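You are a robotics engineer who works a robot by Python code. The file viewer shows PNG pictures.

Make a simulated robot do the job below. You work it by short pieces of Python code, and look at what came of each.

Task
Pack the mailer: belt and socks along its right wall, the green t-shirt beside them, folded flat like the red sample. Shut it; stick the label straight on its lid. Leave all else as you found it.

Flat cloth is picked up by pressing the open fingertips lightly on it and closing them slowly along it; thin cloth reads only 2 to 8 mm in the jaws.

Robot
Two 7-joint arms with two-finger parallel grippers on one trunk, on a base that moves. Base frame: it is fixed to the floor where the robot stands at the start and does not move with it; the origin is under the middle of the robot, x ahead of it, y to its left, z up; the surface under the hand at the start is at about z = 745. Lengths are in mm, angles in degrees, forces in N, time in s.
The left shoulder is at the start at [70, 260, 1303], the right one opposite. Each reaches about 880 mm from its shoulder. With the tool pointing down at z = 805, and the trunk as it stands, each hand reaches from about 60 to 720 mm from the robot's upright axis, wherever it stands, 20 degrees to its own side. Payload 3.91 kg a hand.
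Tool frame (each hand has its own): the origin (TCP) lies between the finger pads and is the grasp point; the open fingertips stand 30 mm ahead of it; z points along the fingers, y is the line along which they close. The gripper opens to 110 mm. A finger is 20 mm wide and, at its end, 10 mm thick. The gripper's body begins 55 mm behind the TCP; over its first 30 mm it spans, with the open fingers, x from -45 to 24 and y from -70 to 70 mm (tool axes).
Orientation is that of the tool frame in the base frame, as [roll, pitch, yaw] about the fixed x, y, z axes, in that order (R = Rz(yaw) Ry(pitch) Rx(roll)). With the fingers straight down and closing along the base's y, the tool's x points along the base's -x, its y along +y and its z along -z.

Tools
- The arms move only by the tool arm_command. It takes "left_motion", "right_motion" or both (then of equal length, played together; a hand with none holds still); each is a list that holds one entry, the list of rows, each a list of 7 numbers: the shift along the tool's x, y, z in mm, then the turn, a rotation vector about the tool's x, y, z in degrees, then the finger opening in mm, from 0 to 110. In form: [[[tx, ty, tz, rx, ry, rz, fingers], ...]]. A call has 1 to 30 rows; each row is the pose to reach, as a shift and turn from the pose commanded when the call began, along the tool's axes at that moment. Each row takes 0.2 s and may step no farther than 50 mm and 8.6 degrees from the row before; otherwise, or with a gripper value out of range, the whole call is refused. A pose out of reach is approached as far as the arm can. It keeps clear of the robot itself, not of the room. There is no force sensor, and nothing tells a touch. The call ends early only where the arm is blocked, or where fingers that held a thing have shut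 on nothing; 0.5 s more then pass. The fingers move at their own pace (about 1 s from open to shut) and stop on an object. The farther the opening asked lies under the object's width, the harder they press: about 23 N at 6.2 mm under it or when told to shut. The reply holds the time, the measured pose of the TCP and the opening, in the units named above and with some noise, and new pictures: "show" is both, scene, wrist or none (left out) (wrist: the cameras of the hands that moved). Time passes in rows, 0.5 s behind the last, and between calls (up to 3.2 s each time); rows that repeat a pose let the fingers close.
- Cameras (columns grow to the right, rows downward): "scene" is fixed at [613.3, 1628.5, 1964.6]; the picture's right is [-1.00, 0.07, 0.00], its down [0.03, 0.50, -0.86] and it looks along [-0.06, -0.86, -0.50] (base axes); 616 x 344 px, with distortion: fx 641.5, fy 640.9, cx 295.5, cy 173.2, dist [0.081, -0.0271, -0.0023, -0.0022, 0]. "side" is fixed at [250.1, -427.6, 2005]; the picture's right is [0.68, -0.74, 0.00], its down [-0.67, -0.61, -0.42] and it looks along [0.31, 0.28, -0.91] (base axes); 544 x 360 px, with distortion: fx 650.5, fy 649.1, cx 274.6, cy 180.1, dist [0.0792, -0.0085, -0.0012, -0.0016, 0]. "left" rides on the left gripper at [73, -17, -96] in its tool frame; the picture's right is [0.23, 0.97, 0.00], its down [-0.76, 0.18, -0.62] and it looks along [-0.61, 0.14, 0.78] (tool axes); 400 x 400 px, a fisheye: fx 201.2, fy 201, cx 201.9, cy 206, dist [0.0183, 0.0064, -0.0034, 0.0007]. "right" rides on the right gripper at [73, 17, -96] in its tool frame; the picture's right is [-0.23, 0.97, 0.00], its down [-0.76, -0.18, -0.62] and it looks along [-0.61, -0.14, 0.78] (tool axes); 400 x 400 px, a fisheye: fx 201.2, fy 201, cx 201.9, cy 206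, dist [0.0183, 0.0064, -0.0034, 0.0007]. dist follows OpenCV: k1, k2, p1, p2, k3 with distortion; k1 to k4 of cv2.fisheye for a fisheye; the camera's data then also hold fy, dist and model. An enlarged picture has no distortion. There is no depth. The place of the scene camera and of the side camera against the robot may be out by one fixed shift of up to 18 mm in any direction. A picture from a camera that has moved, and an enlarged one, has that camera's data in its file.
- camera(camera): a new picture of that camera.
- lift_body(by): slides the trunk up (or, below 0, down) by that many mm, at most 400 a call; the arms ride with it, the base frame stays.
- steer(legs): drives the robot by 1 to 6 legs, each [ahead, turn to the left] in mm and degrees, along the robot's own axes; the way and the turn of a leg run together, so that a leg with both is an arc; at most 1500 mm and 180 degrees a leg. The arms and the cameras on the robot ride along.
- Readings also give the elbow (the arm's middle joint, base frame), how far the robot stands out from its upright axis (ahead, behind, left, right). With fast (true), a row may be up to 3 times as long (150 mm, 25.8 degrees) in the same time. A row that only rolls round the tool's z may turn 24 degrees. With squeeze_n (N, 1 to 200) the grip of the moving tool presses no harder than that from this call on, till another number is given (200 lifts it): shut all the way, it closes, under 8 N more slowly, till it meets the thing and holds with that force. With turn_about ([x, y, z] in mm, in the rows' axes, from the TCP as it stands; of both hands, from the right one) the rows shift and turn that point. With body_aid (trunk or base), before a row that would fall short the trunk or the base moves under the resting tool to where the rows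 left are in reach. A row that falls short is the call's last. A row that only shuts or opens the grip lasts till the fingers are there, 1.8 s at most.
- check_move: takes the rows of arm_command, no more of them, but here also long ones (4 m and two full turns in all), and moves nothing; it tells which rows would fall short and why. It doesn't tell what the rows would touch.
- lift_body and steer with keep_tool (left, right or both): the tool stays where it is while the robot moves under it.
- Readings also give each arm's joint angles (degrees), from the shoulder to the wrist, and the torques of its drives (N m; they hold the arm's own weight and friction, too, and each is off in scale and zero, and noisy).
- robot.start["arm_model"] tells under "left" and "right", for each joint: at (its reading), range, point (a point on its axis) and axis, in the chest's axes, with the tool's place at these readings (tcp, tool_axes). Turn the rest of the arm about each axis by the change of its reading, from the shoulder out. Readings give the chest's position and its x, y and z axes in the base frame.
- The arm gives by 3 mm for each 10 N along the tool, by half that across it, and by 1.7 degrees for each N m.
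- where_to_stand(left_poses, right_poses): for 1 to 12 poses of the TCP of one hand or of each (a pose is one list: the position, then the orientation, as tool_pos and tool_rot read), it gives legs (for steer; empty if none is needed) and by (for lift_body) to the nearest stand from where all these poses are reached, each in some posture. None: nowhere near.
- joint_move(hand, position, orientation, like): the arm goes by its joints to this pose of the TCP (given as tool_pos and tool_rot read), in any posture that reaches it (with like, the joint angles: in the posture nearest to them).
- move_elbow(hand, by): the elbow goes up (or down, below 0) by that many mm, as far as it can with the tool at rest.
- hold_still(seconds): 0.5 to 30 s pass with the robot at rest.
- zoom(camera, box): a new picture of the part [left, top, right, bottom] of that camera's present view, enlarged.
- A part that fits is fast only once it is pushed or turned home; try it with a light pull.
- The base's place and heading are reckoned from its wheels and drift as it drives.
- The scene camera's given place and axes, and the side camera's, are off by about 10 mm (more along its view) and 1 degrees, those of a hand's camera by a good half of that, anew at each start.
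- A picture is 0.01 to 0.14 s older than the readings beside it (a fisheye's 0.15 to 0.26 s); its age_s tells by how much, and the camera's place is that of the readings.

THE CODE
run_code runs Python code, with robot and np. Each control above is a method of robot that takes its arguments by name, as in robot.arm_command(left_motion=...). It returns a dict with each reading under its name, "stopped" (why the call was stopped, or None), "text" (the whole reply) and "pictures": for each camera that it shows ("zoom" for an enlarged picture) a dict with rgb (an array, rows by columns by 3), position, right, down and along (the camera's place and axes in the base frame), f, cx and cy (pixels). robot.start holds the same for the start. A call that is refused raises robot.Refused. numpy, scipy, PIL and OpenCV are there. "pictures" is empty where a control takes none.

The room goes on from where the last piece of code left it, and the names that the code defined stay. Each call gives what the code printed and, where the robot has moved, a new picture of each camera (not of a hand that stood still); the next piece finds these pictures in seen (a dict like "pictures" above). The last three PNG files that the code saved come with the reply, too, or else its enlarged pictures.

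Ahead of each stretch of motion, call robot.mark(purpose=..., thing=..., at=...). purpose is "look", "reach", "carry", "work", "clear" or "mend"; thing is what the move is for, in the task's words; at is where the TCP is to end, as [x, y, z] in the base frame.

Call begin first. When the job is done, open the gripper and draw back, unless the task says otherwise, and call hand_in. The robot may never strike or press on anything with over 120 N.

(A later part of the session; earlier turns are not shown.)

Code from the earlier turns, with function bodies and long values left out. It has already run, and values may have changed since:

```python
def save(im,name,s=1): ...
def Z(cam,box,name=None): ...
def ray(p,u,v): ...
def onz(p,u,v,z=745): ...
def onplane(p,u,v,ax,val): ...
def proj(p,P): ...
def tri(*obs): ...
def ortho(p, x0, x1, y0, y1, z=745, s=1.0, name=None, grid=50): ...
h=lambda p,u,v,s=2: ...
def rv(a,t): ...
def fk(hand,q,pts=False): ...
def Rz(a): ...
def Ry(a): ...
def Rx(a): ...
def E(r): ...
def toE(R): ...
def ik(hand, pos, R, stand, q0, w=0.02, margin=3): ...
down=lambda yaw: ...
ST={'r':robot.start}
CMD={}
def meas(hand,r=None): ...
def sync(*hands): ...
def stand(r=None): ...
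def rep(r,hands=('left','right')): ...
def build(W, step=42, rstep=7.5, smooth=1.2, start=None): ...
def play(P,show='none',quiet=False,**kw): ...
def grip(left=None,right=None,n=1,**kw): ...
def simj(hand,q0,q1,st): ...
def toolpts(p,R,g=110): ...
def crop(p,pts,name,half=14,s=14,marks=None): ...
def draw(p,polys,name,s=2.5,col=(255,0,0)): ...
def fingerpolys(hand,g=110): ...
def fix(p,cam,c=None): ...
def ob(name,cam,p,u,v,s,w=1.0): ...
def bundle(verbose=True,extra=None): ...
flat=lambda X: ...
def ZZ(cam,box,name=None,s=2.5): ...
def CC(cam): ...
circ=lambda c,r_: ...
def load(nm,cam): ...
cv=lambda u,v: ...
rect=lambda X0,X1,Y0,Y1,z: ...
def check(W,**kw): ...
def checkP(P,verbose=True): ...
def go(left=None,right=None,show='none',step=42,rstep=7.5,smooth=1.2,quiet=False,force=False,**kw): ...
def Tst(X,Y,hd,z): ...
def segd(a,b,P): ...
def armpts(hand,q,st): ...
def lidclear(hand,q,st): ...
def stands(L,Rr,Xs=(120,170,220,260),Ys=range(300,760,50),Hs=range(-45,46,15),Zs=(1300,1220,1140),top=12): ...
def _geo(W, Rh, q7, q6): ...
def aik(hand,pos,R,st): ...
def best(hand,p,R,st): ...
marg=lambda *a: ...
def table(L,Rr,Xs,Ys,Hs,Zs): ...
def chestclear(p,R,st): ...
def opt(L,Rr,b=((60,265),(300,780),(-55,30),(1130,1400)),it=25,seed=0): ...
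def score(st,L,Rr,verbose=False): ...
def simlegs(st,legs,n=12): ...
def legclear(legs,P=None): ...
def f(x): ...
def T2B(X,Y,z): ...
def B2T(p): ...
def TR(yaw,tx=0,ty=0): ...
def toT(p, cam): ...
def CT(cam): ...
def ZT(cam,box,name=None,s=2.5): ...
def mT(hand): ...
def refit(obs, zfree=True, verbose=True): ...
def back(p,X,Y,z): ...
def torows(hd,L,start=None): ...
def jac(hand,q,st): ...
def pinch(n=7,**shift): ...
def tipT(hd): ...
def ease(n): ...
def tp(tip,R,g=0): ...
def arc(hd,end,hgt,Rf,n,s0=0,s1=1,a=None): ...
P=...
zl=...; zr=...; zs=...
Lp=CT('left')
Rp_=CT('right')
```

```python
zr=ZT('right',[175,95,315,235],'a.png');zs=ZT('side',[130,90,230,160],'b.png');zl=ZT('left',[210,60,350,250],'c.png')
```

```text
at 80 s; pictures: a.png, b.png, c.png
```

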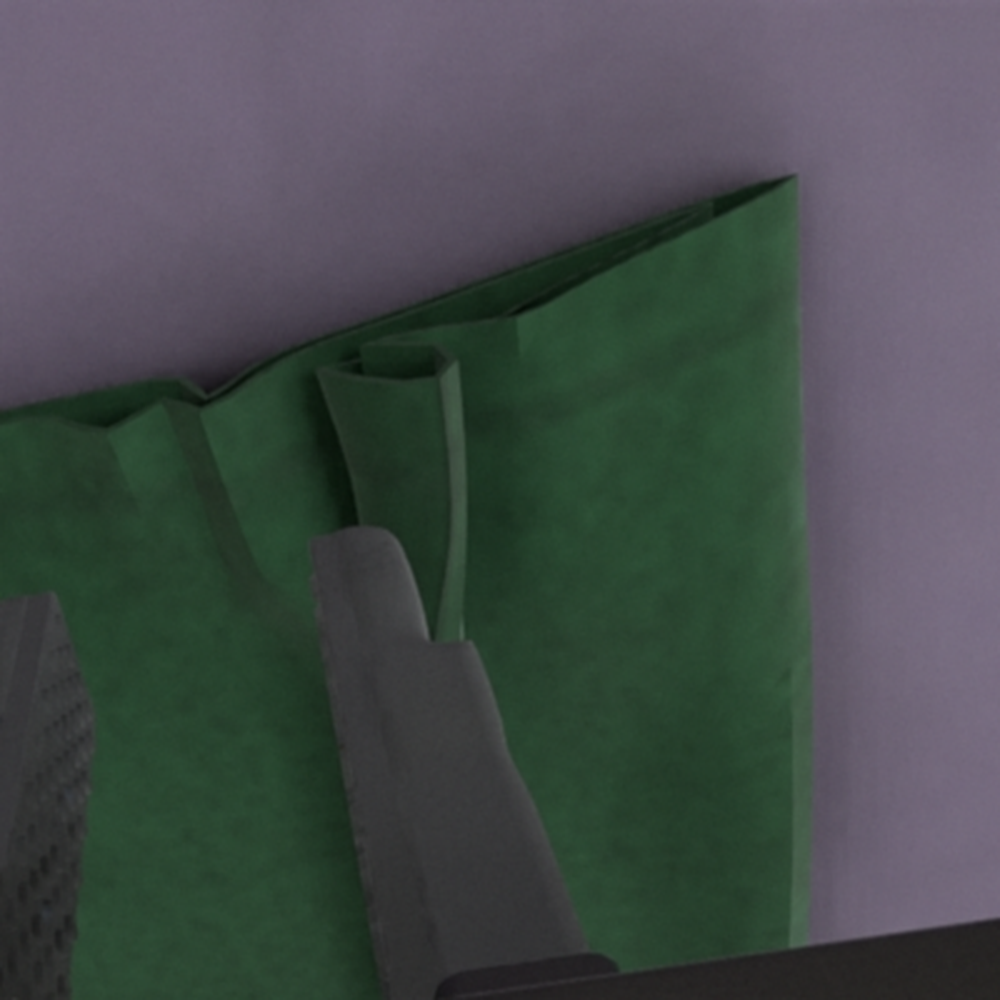

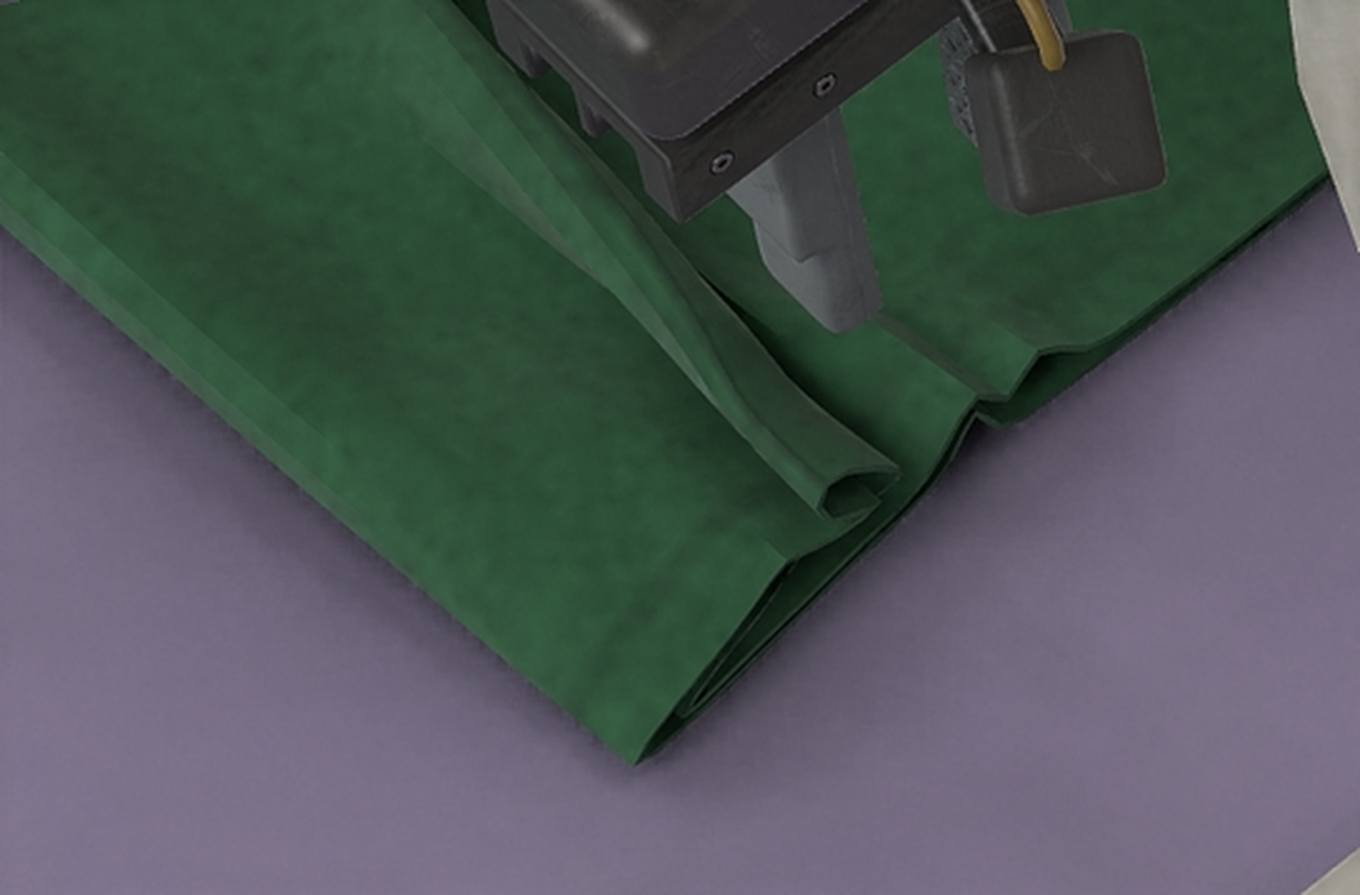

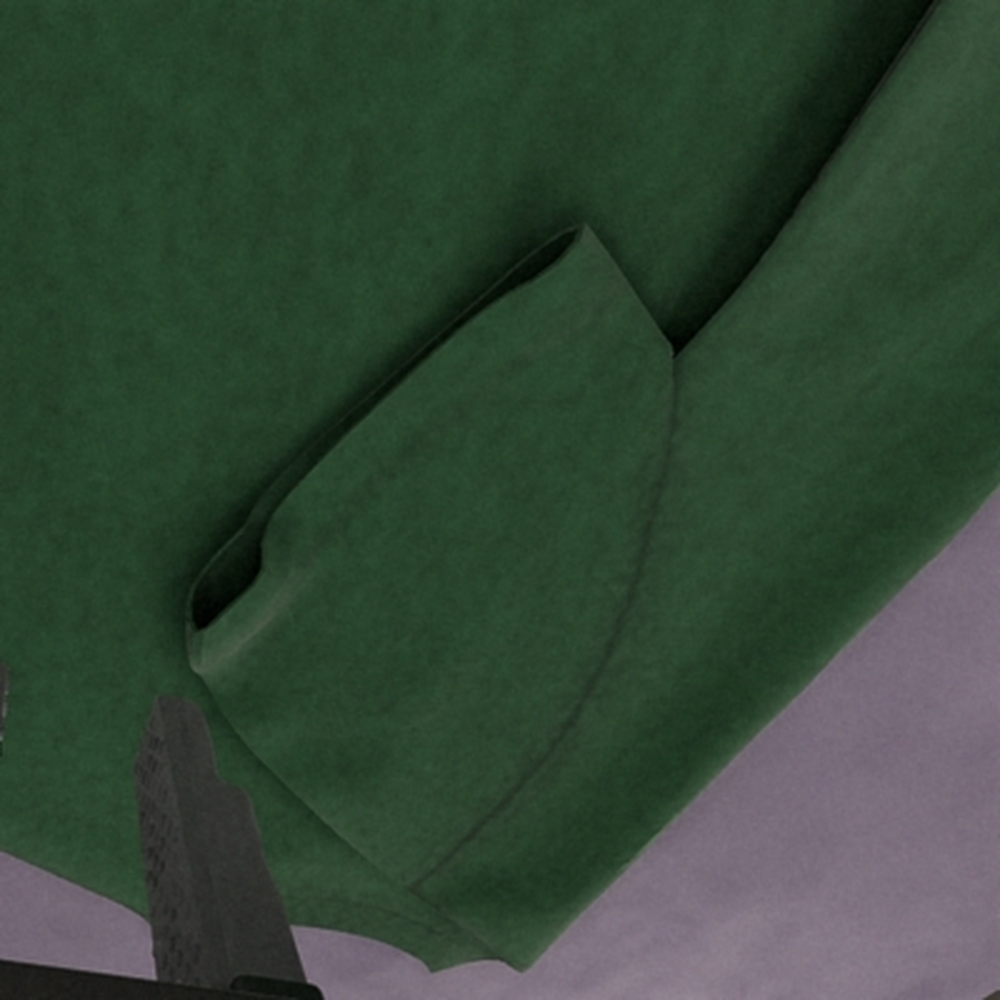

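```python
robot.mark(purpose='mend',thing='green t-shirt, smooth the hem',at=[float(a) for a in T2B(578,256,779)])
r=go(right=[tp((610,256,790),TR(90),0)+(30,4),tp((600,256,762),None or TR(90),0),tp((600,256,749),TR(90),0)+(8,),tp((600,256,749),TR(90),0)+(8,1),tp((578,256,749),TR(90),0)+(7,),tp((578,256,749),TR(90),0)+(7,1),tp((578,256,785),TR(90),0)+(25,)])
zr=ZT('right',[120,70,300,250],'a.png');zs=ZT('side',[130,90,230,160],'b.png')
```

```text
right [597.8 200.9 815.6] [-179.8    0.2  -95.9] w 0.0 q [  65   35 -114   86  -49  -18   35] elb [460.0, 81.0, 1232.0]
t 83.3 stand [ 278.5  631.1  -20.2 1381.7]
dev {'right': array([-0.3, -0.2,  0.6])}
at 83 s; pictures: scene, right, side, a.png, b.png
```

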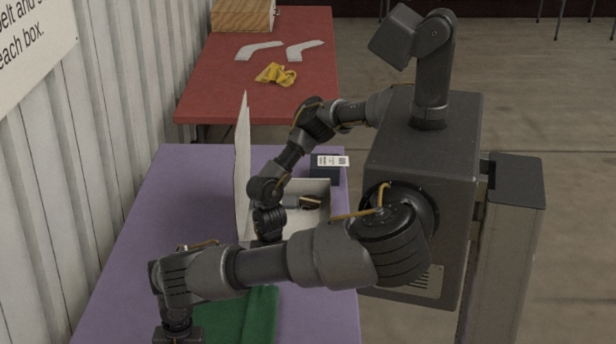

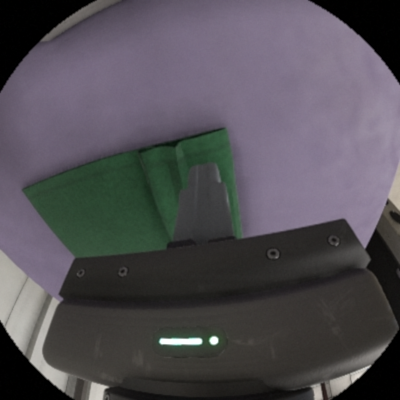

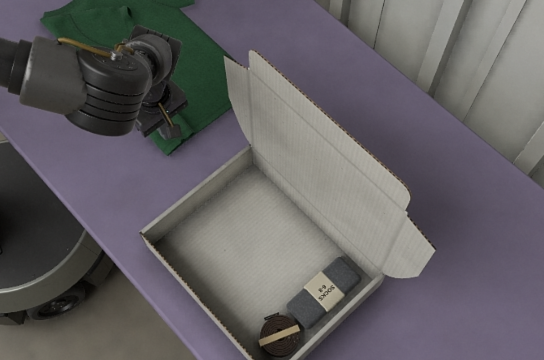

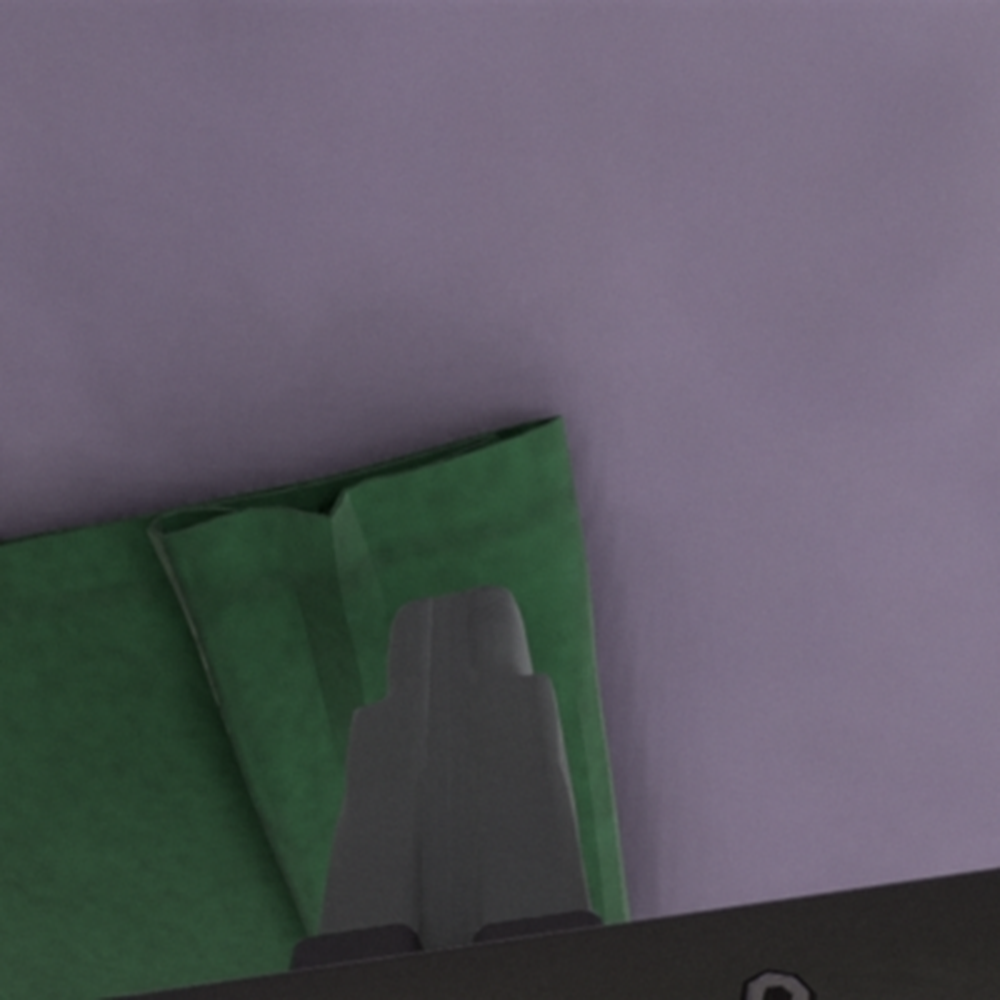

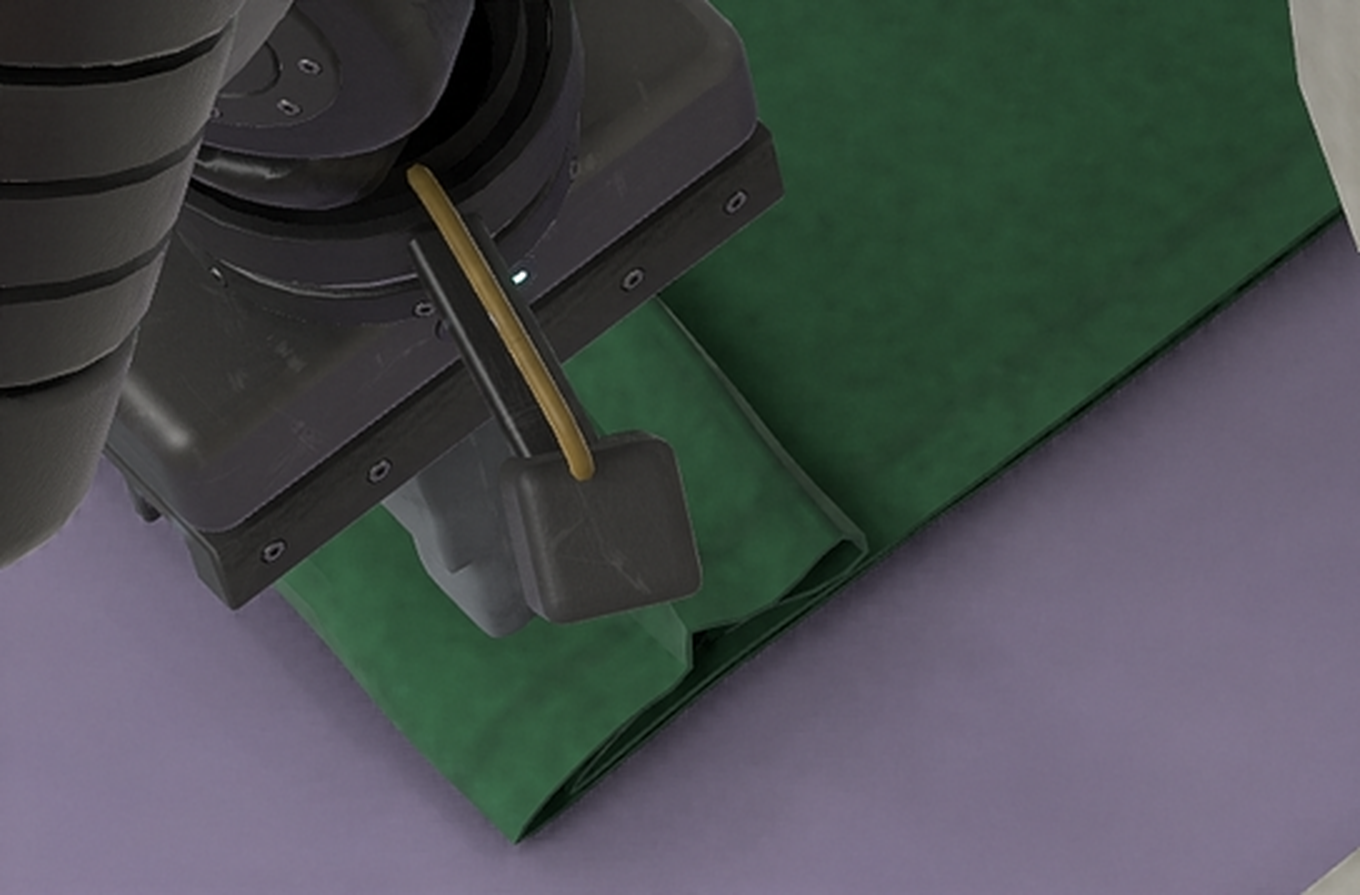

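```python
robot.mark(purpose='reach',thing='green t-shirt, far sleeve and hem corner',at=[float(a) for a in T2B(893,610,776)])
r=go(left=[(T2B(800,610,930),TR(-270),36),(T2B(890,610,1055),TR(-270),40)],right=[(T2B(660,310,930),TR(90),20),(T2B(800,260,1055),TR(90),34)])
LIDT=np.array([[684,Y,z] for Y in np.linspace(-265,100,25) for z in np.linspace(830,1157,20)]+[[684,Y,z] for Y in (130,158,-300,-328) for z in np.linspace(900,1070,12)])
def lidc(hand,dz=0,L=None):
    L=LIDT if L is None else L
    A=np.array([B2T(a) for a in armpts(hand,np.array(ST['r'][hand+'_joint angles']),stand())])+[0,0,dz];return [round(segd(A[i],A[i+1],L)) for i in range(3)],A[1].round()
for dz in (0,-100,-170,-230): print(dz,lidc('right',dz))
Lp=CT('left');Rp_=CT('right')
_=ortho(Lp,500,980,200,780,z=749,s=1.8,name='a.png');_=ortho(Rp_,500,980,200,780,z=749,s=1.8,name='b.png')
```

```text
left [ 943.5  521.7 1055.6] [-180.     0.   -95.9] w 40.8 q [  91   -1 -118   41  -72   21 -120] elb [776.0, 688.0, 1374.0]
right [ 819.1  183.1 1055.5] [179.9   0.3 -95.9] w 33.0 q [  91   13 -112   48  -74   15   23] elb [586.0, 180.0, 1374.0]
t 85.8 stand [ 278.3  631.2  -20.2 1381.1]
dev {'left': array([-0.5, -0.3,  0.6]), 'right': array([-0.3,  0.3,  0.5])}
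0 ([280, 203, 154], array([ 568.,  233., 1374.]))
-100 ([212, 155, 154], array([ 568.,  233., 1274.]))
-170 ([183, 110, 154], array([ 568.,  233., 1204.]))
-230 ([157, 89, 154], array([ 568.,  233., 1144.]))
at 86 s; pictures: scene, right, left, side, a.png, b.png
```

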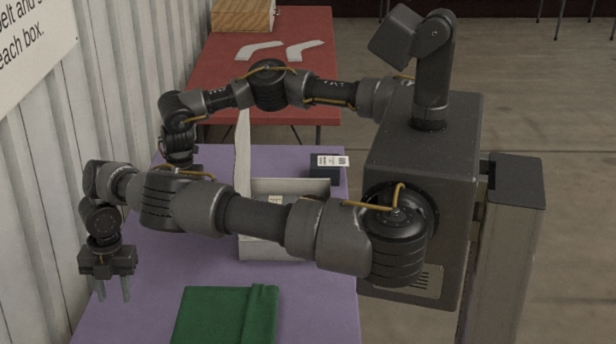

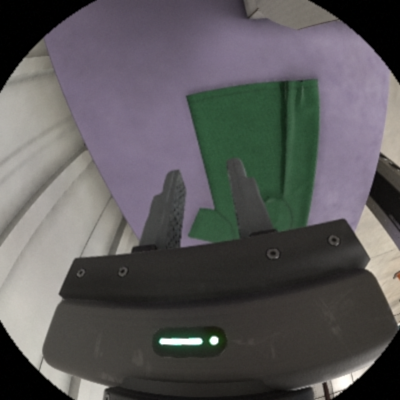

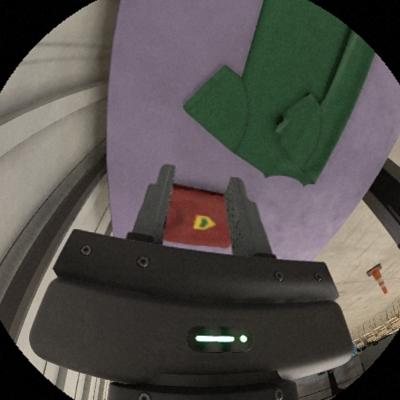

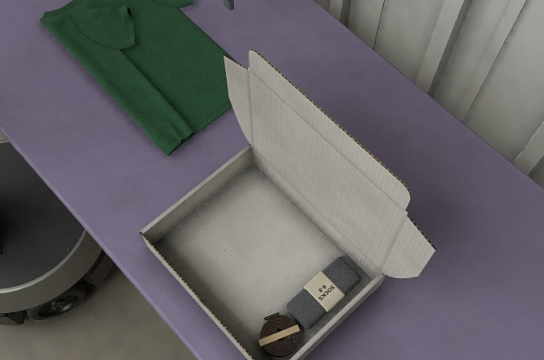

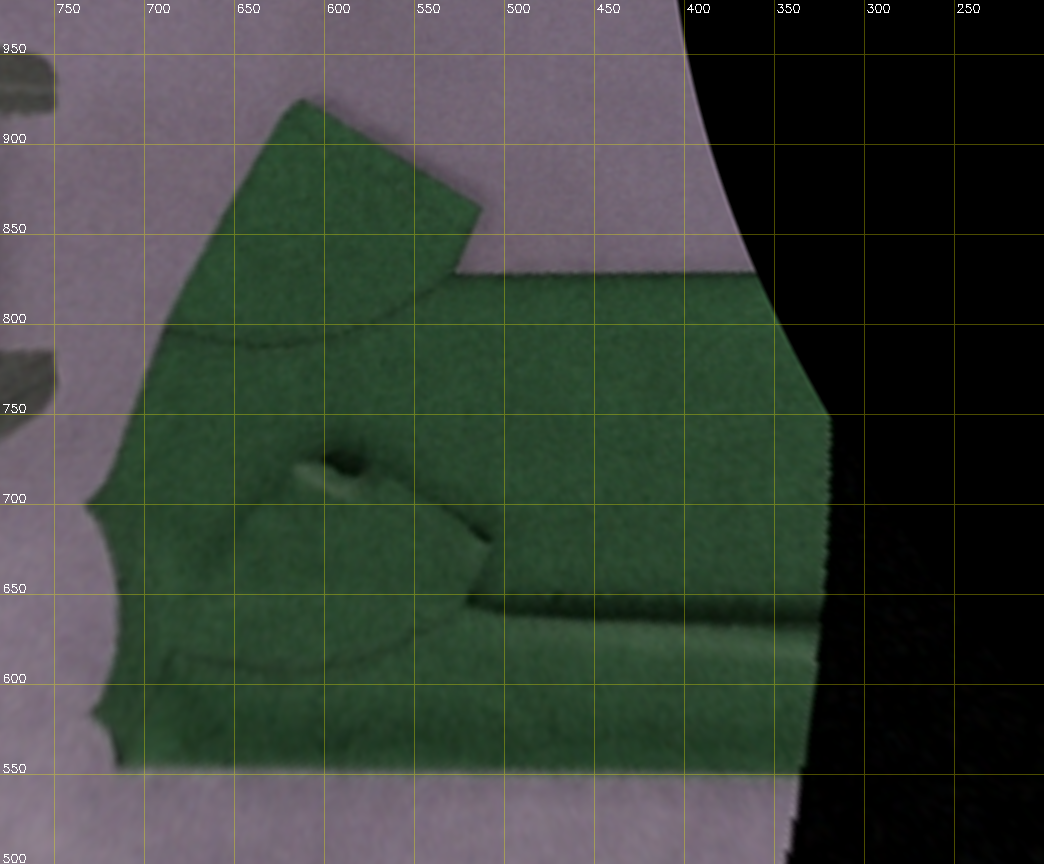

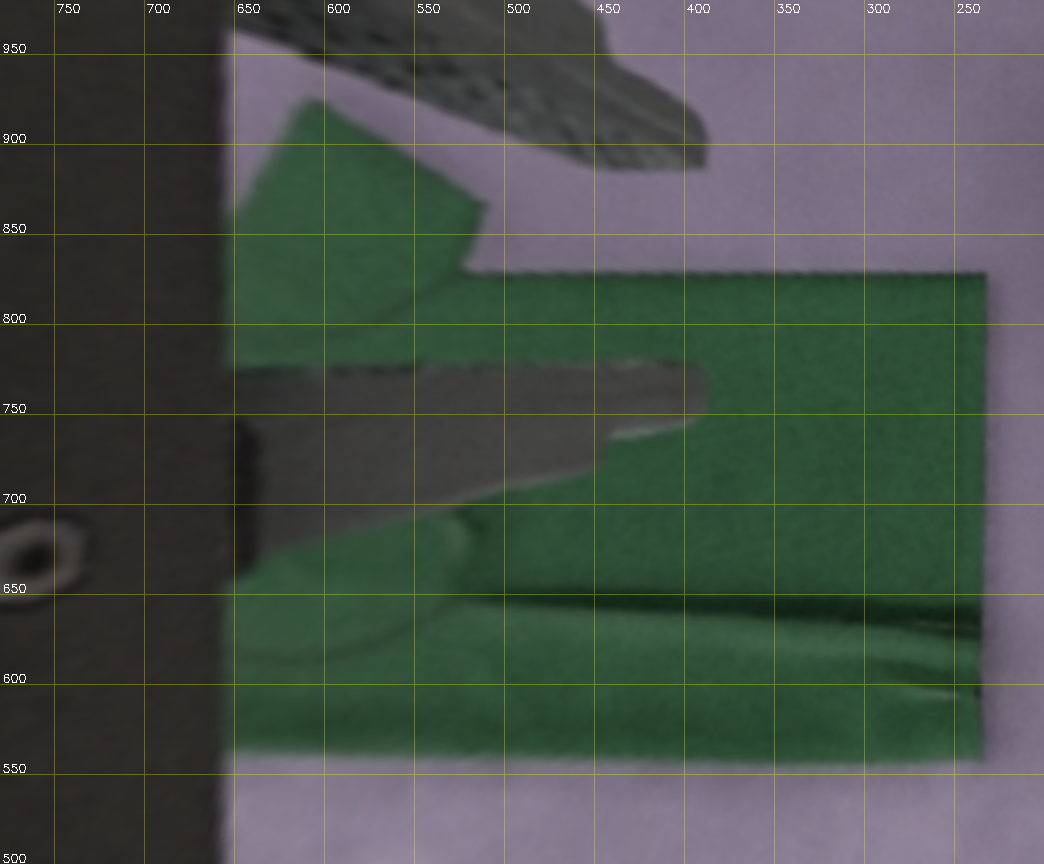

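```python
def track(hand,L,st=None,q=None,LL=None):
    st=st or stand();q=np.array(ST['r'][hand+'_joint angles']) if q is None else q;out=[]
    for p,R,g in L:
        q,e,el=ik(hand,p,R,st,q,margin=0.5);out.append((q,e))
    return out
for dz in (170,200,230):
    up=np.array([0,0,dz]);aL=np.array([876,610,746.])+up;aR=np.array([789,256,746.])+up
    P={'left':[(T2B(892,610,800+dz),TR(-270),40),(T2B(892,610,776+dz),TR(-270),40)]+arc('left',np.array([616,610,764])+up,108,lambda s:TR(-270,22*s),14,a=aL),
       'right':[(T2B(802,256,800+dz),TR(90),40),(T2B(802,256,776+dz),TR(90),40)]+arc('right',np.array([703,256,758])+up,40,lambda s:TR(90,18*s),14,a=aR)}
    print(dz);checkP(P)
    o=track('right',P['right']);cl=[]
    for q,e in o:
        A=np.array([B2T(a) for a in armpts('right',q,stand())])-up;cl.append(round(min(segd(A[i],A[i+1],LIDT) for i in range(3))))
    print(cl)
```

```text
170
16 rows: every row is in reach
[103, 111, 92, 87, 81, 75, 71, 70, 72, 78, 85, 91, 97, 99, 100, 101]
200
16 rows: every row is in reach
[96, 102, 86, 81, 76, 72, 69, 68, 71, 77, 84, 91, 96, 99, 100, 101]
230
16 rows: every row is in reach
[91, 95, 81, 77, 73, 69, 67, 67, 71, 77, 84, 91, 96, 99, 100, 101]
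at 86 s; pictures: scene, side
```

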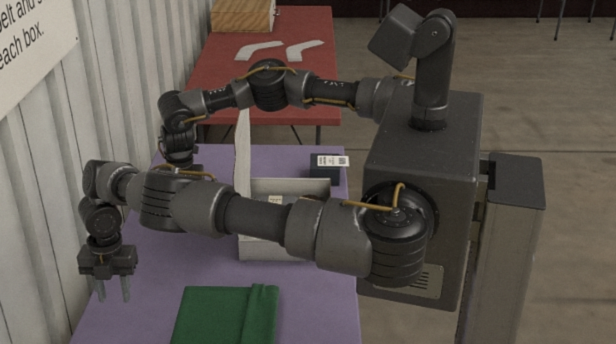

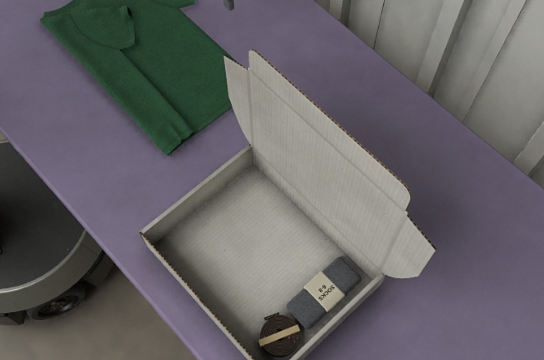

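```python
def armpts5(hand,q,st):
    p,R,P=fk(hand,q,True);Rc=Rz(st[2]);c=np.array([st[0],st[1],st[3]]);return np.array([B2T(Rc@a+c) for a in (P[1],P[3],P[4],P[5],p-55*R[:,2],p+R@[80,0,-96])])
def clr(hand,q,st,up=0,L=None):
    L=LIDT if L is None else L;A=armpts5(hand,q,st)-[0,0,up]
    return [round(segd(A[i],A[i+1],L)) for i in range(4)]+[round(np.linalg.norm(L-A[5],axis=1).min())]
dz=175;up=np.array([0,0,dz])
for Yg,lean0,lean in ((256,0,0),(262,0,-15),(262,-8,-20)):
    aR=np.array([789,Yg,746.])+up
    L=[tp((802,Yg,780+dz),TR(90,0,lean0)),tp((802,Yg,746+dz),TR(90,0,lean0))]+arc('right',np.array([703,Yg,758])+up,40,lambda s:TR(90,18*s,lean0+(lean-lean0)*min(1,s*3)),10,a=aR)
    print(Yg,lean0,lean,[clr('right',q,stand(),dz)[1:3] for q,e in track('right',L)])
```

```text
256 0 0 [[118, 154], [123, 153], [99, 140], [92, 134], [86, 124], [82, 109], [81, 96], [81, 88], [84, 87], [88, 89], [91, 92], [93, 93]]
262 0 -15 [[121, 157], [126, 157], [110, 151], [113, 155], [121, 162], [131, 170], [129, 164], [128, 161], [127, 162], [127, 162], [128, 161], [128, 161]]
262 -8 -20 [[144, 179], [149, 179], [133, 174], [135, 177], [139, 182], [145, 188], [142, 182], [140, 179], [138, 180], [137, 182], [137, 184], [136, 185]]
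at 86 s; pictures: none, as the robot has not moved
```

```python
r=robot.lift_body(by=-200);rep(r);sync()
zl=ZT('left',[80,40,330,290]);zr=ZT('right',[80,40,330,290])
_=ortho(zl,760,960,480,740,z=747,s=4,name='a.png',grid=20)
_=ortho(zr,700,900,180,440,z=747,s=4,name='b.png',grid=20)
print(clr('right',np.array(r['right_joint angles']),stand()))
```

```text
left [943.7 521.6 856.8] [-179.8    0.   -95.9] w 40.8 q [  91   -1 -116   40  -73   20 -121] elb [776.0, 688.0, 1172.0]
right [819.1 182.8 856.7] [-180.     0.2  -95.9] w 33.0 q [  92   13 -114   49  -73   16   24] elb [586.0, 180.0, 1178.0]
t 88.7 stand [ 278.   631.5  -20.2 1180.8]
[176, 127, 154, 154, 118]
at 89 s; pictures: scene, right, left, side, a.png, b.png
```

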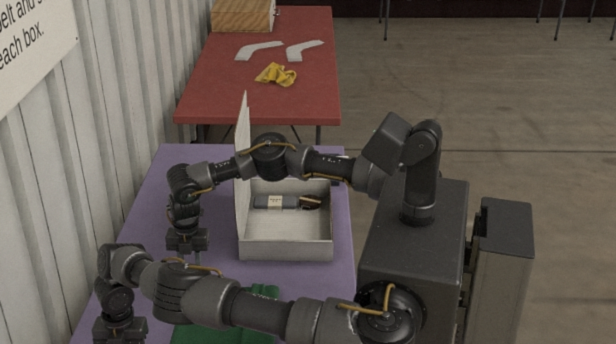

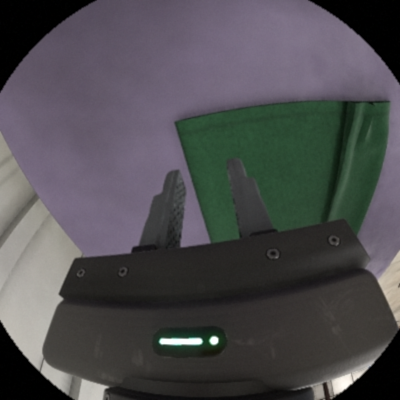

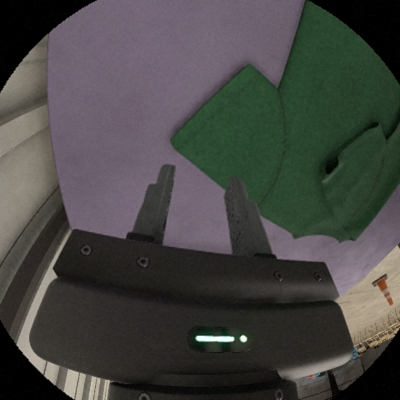

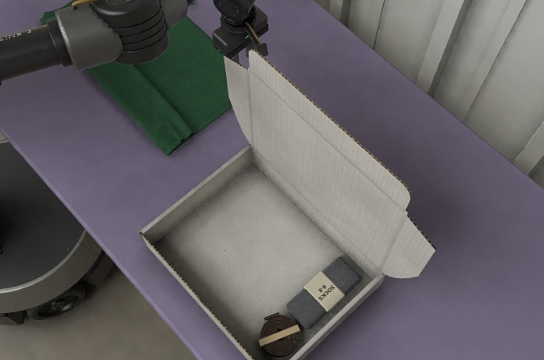

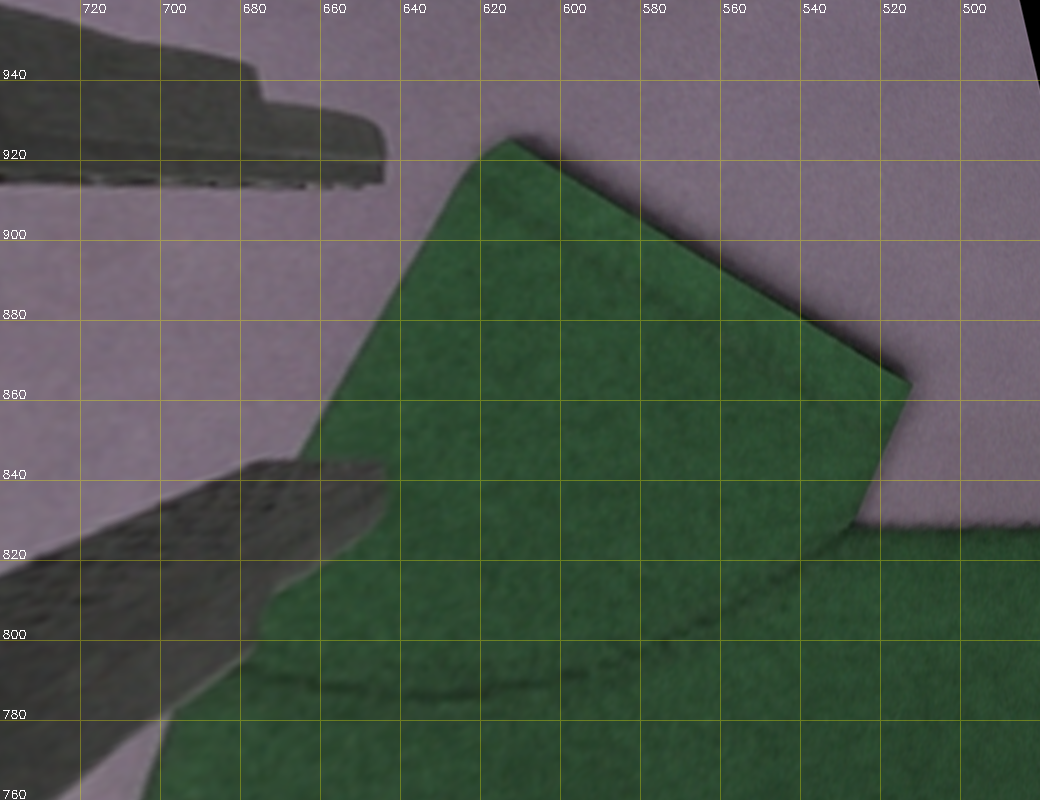

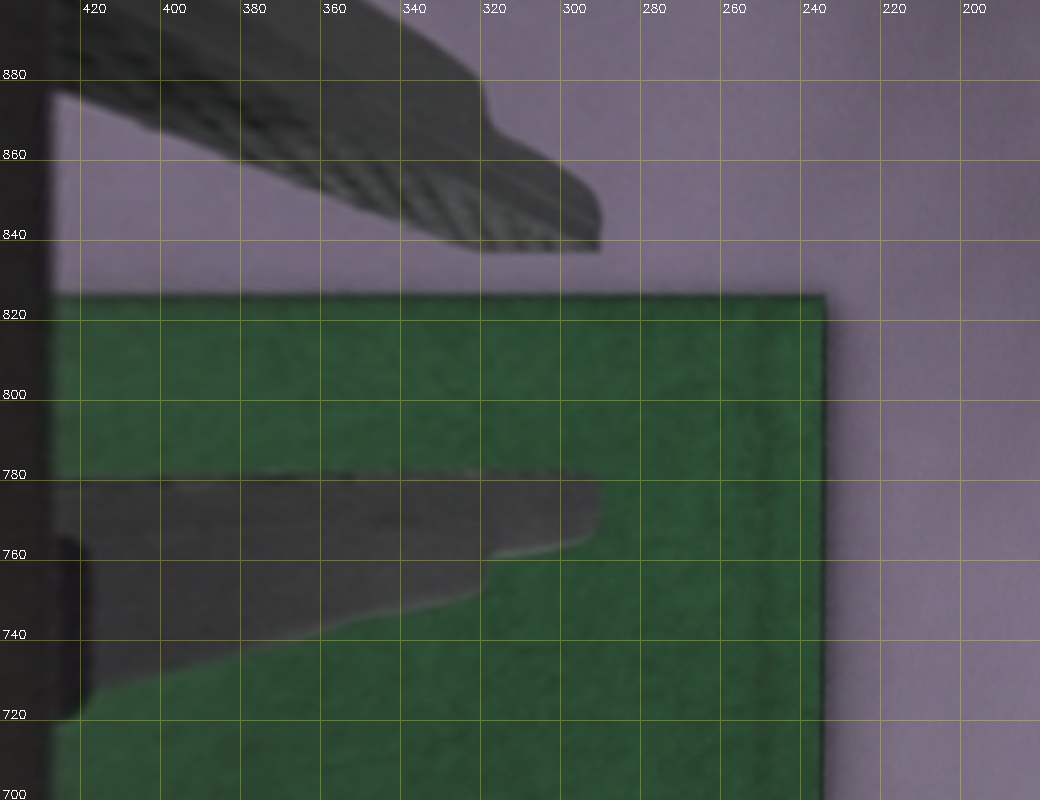

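```python
r=go(left=[(T2B(895,610,790),TR(-270),34),(T2B(895,610,776),None,34,10)],right=[(T2B(807,255,790),TR(90),26),(T2B(807,255,776),None,26,10)],step=30)
robot.mark(purpose='work',thing='green t-shirt, fold the far side in',at=[float(a) for a in T2B(605,610,792)])
if min((meas(k)[0]-CMD[k][0])[2] for k in ('left','right'))>0.8:
    r=pinch(5,left=[-14,0,0],right=[-10,0,0])
zl=ZT('left',[110,80,310,280],'a.png');zr=ZT('right',[100,80,300,280],'b.png')
```

```text
left [948.2 521.3 777.7] [-179.8    0.   -95.8] w 33.8 q [  81   -9 -130   23  -64   30 -124] elb [747.0, 651.0, 1106.0]
right [825.4 177.4 777.4] [179.8   0.  -95.3] w 24.2 q [  82    6 -120   32  -66   22   18] elb [601.0, 223.0, 1116.0]
t 90.2 stand [ 277.   631.8  -20.2 1180.9]
dev {'left': array([-0.8, -0.2,  1.7]), 'right': array([-0.4,  0.2,  1.4])}
left [935.7 522.3 777.8] [-179.9    0.   -95.7] w 4.6 q [  82   -4 -119   32  -67   19 -124] elb [761.0, 672.0, 1115.0]
right [817.1 178.4 777.6] [-179.7   -0.2  -95.8] w 4.0 q [  83   10 -116   40  -66   16   20] elb [592.0, 200.0, 1122.0]
t 91.8 stand [ 277.3  631.9  -20.2 1181.4]
dev {'left': array([ 0.6, -0.7,  1.8]), 'right': array([1.2, 0.2, 1.6])}
at 92 s; pictures: scene, right, left, side, a.png, b.png
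```

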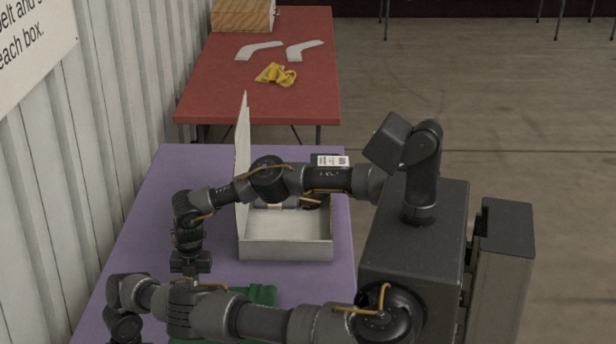

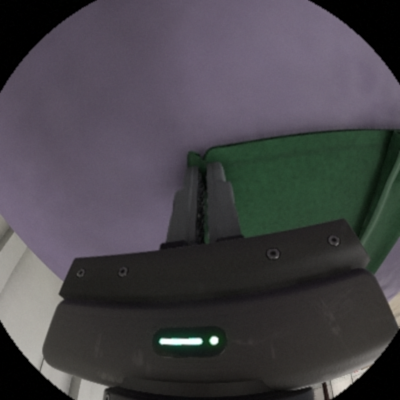

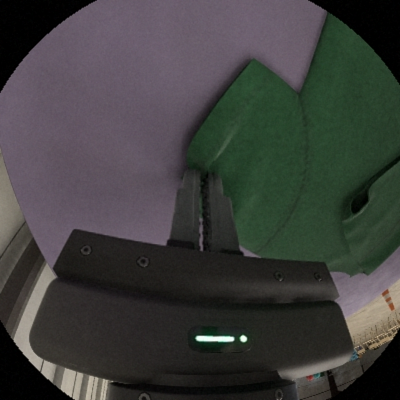

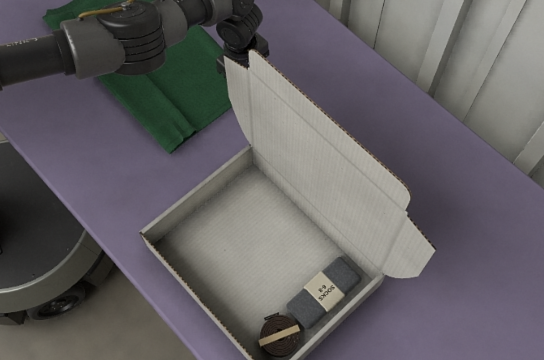

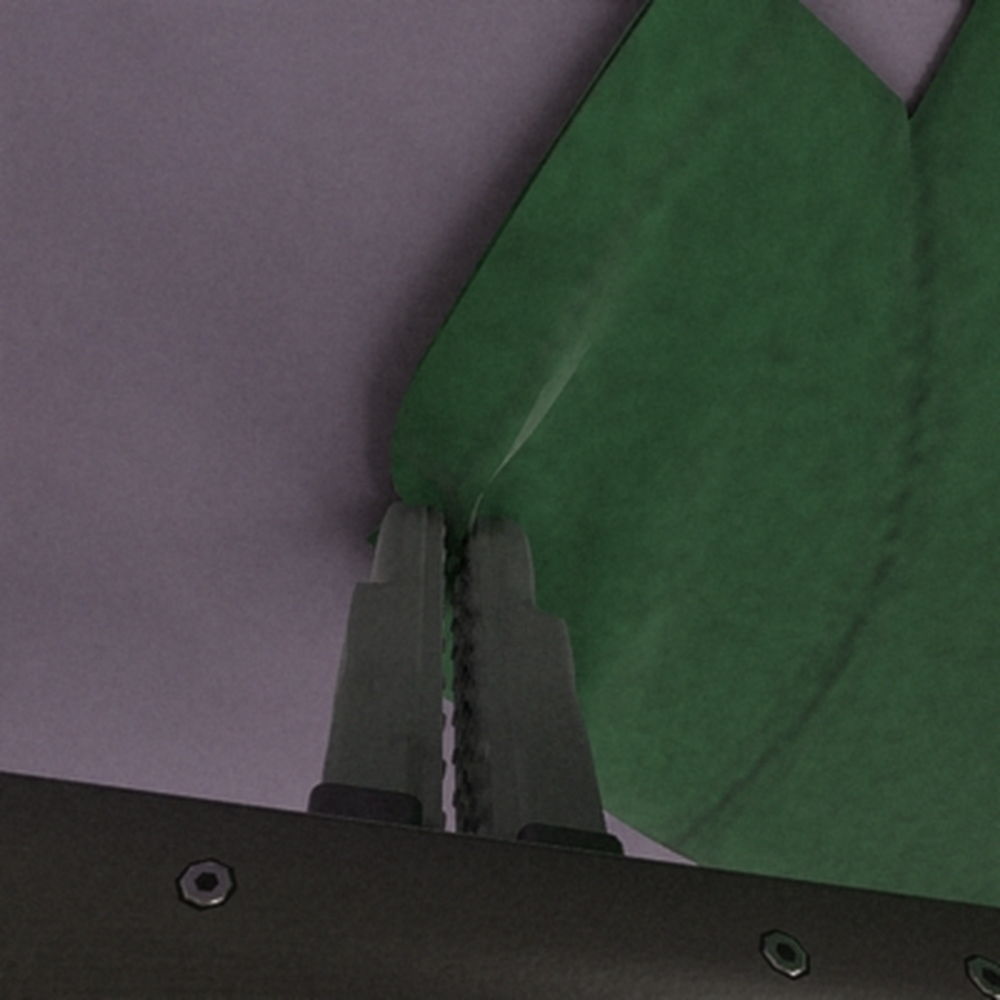

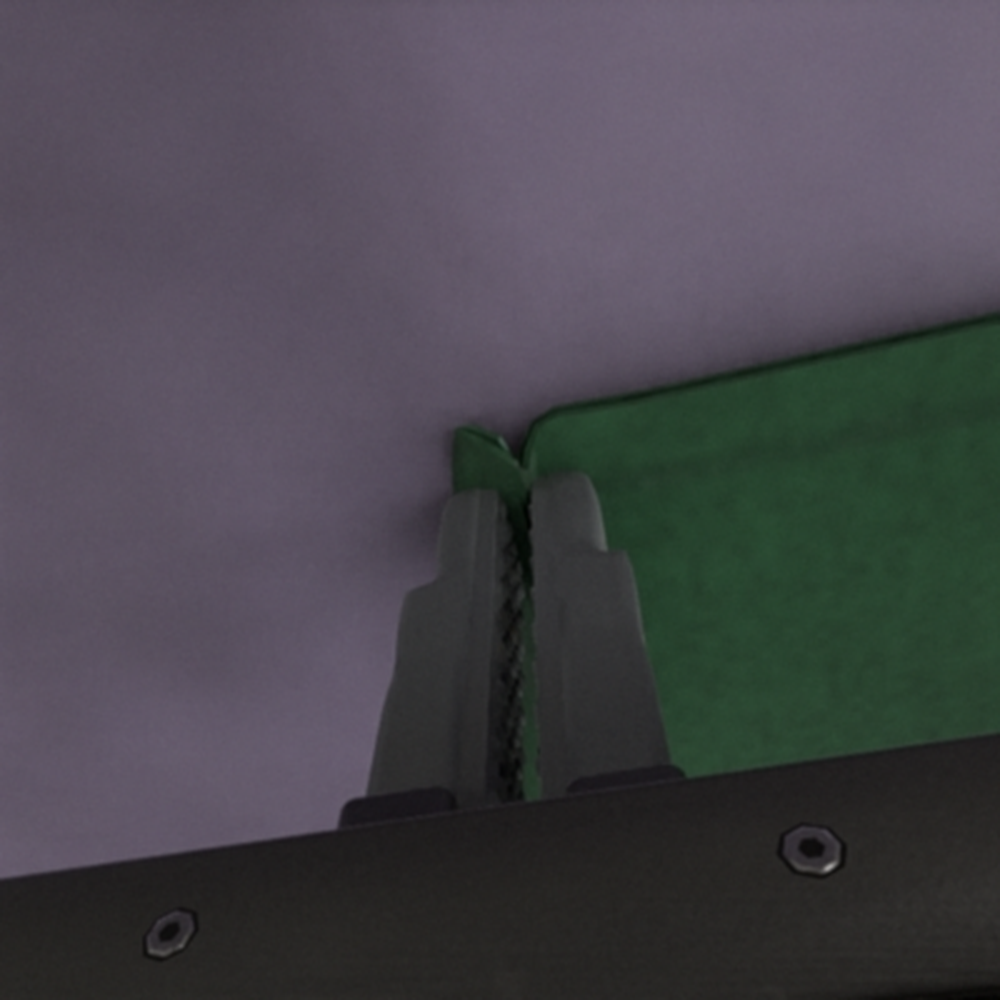

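```python
P={'left':arc('left',(614,610,766),110,lambda s:TR(-270,24*s),18),'right':arc('right',(698,255,760),44,lambda s:TR(90,20*s,-15*min(1,s*2.5)),18)}
print([min(clr('right',q,stand())) for q,e in track('right',P['right'])])
if checkP(P):
    r=play(P);print(clr('right',np.array(r['right_joint angles']),stand()))
    zr=ZT('right',[100,80,300,280],'b.png');Lp=CT('left');_=ortho(Lp,500,900,400,780,z=752,s=2.5,name='a.png')
```

```text
[106, 105, 105, 103, 98, 91, 83, 76, 65, 58, 53, 53, 54, 56, 59, 60, 62, 63]
18 rows: every row is in reach
left [657.  549.8 792.6] [-156.2   -0.1  -95.5] w 4.3 q [  93  -15 -130  120  -74  -29  -28] elb [729.0, 613.0, 1180.0]
right [708.1 196.6 786.4] [-159.4  -14.3 -100.9] w 3.8 q [  84   30 -113  101  -67  -34   60] elb [517.0, 93.0, 1137.0]
t 95.7 stand [ 278.3  631.2  -20.2 1182.3]
dev {'left': array([-0.3, -1.2, -0.8]), 'right': array([-0.2, -0.2, -0.8])}
[180, 129, 157, 134, 64]
at 96 s; pictures: scene, right, left, side, b.png, a.png
```

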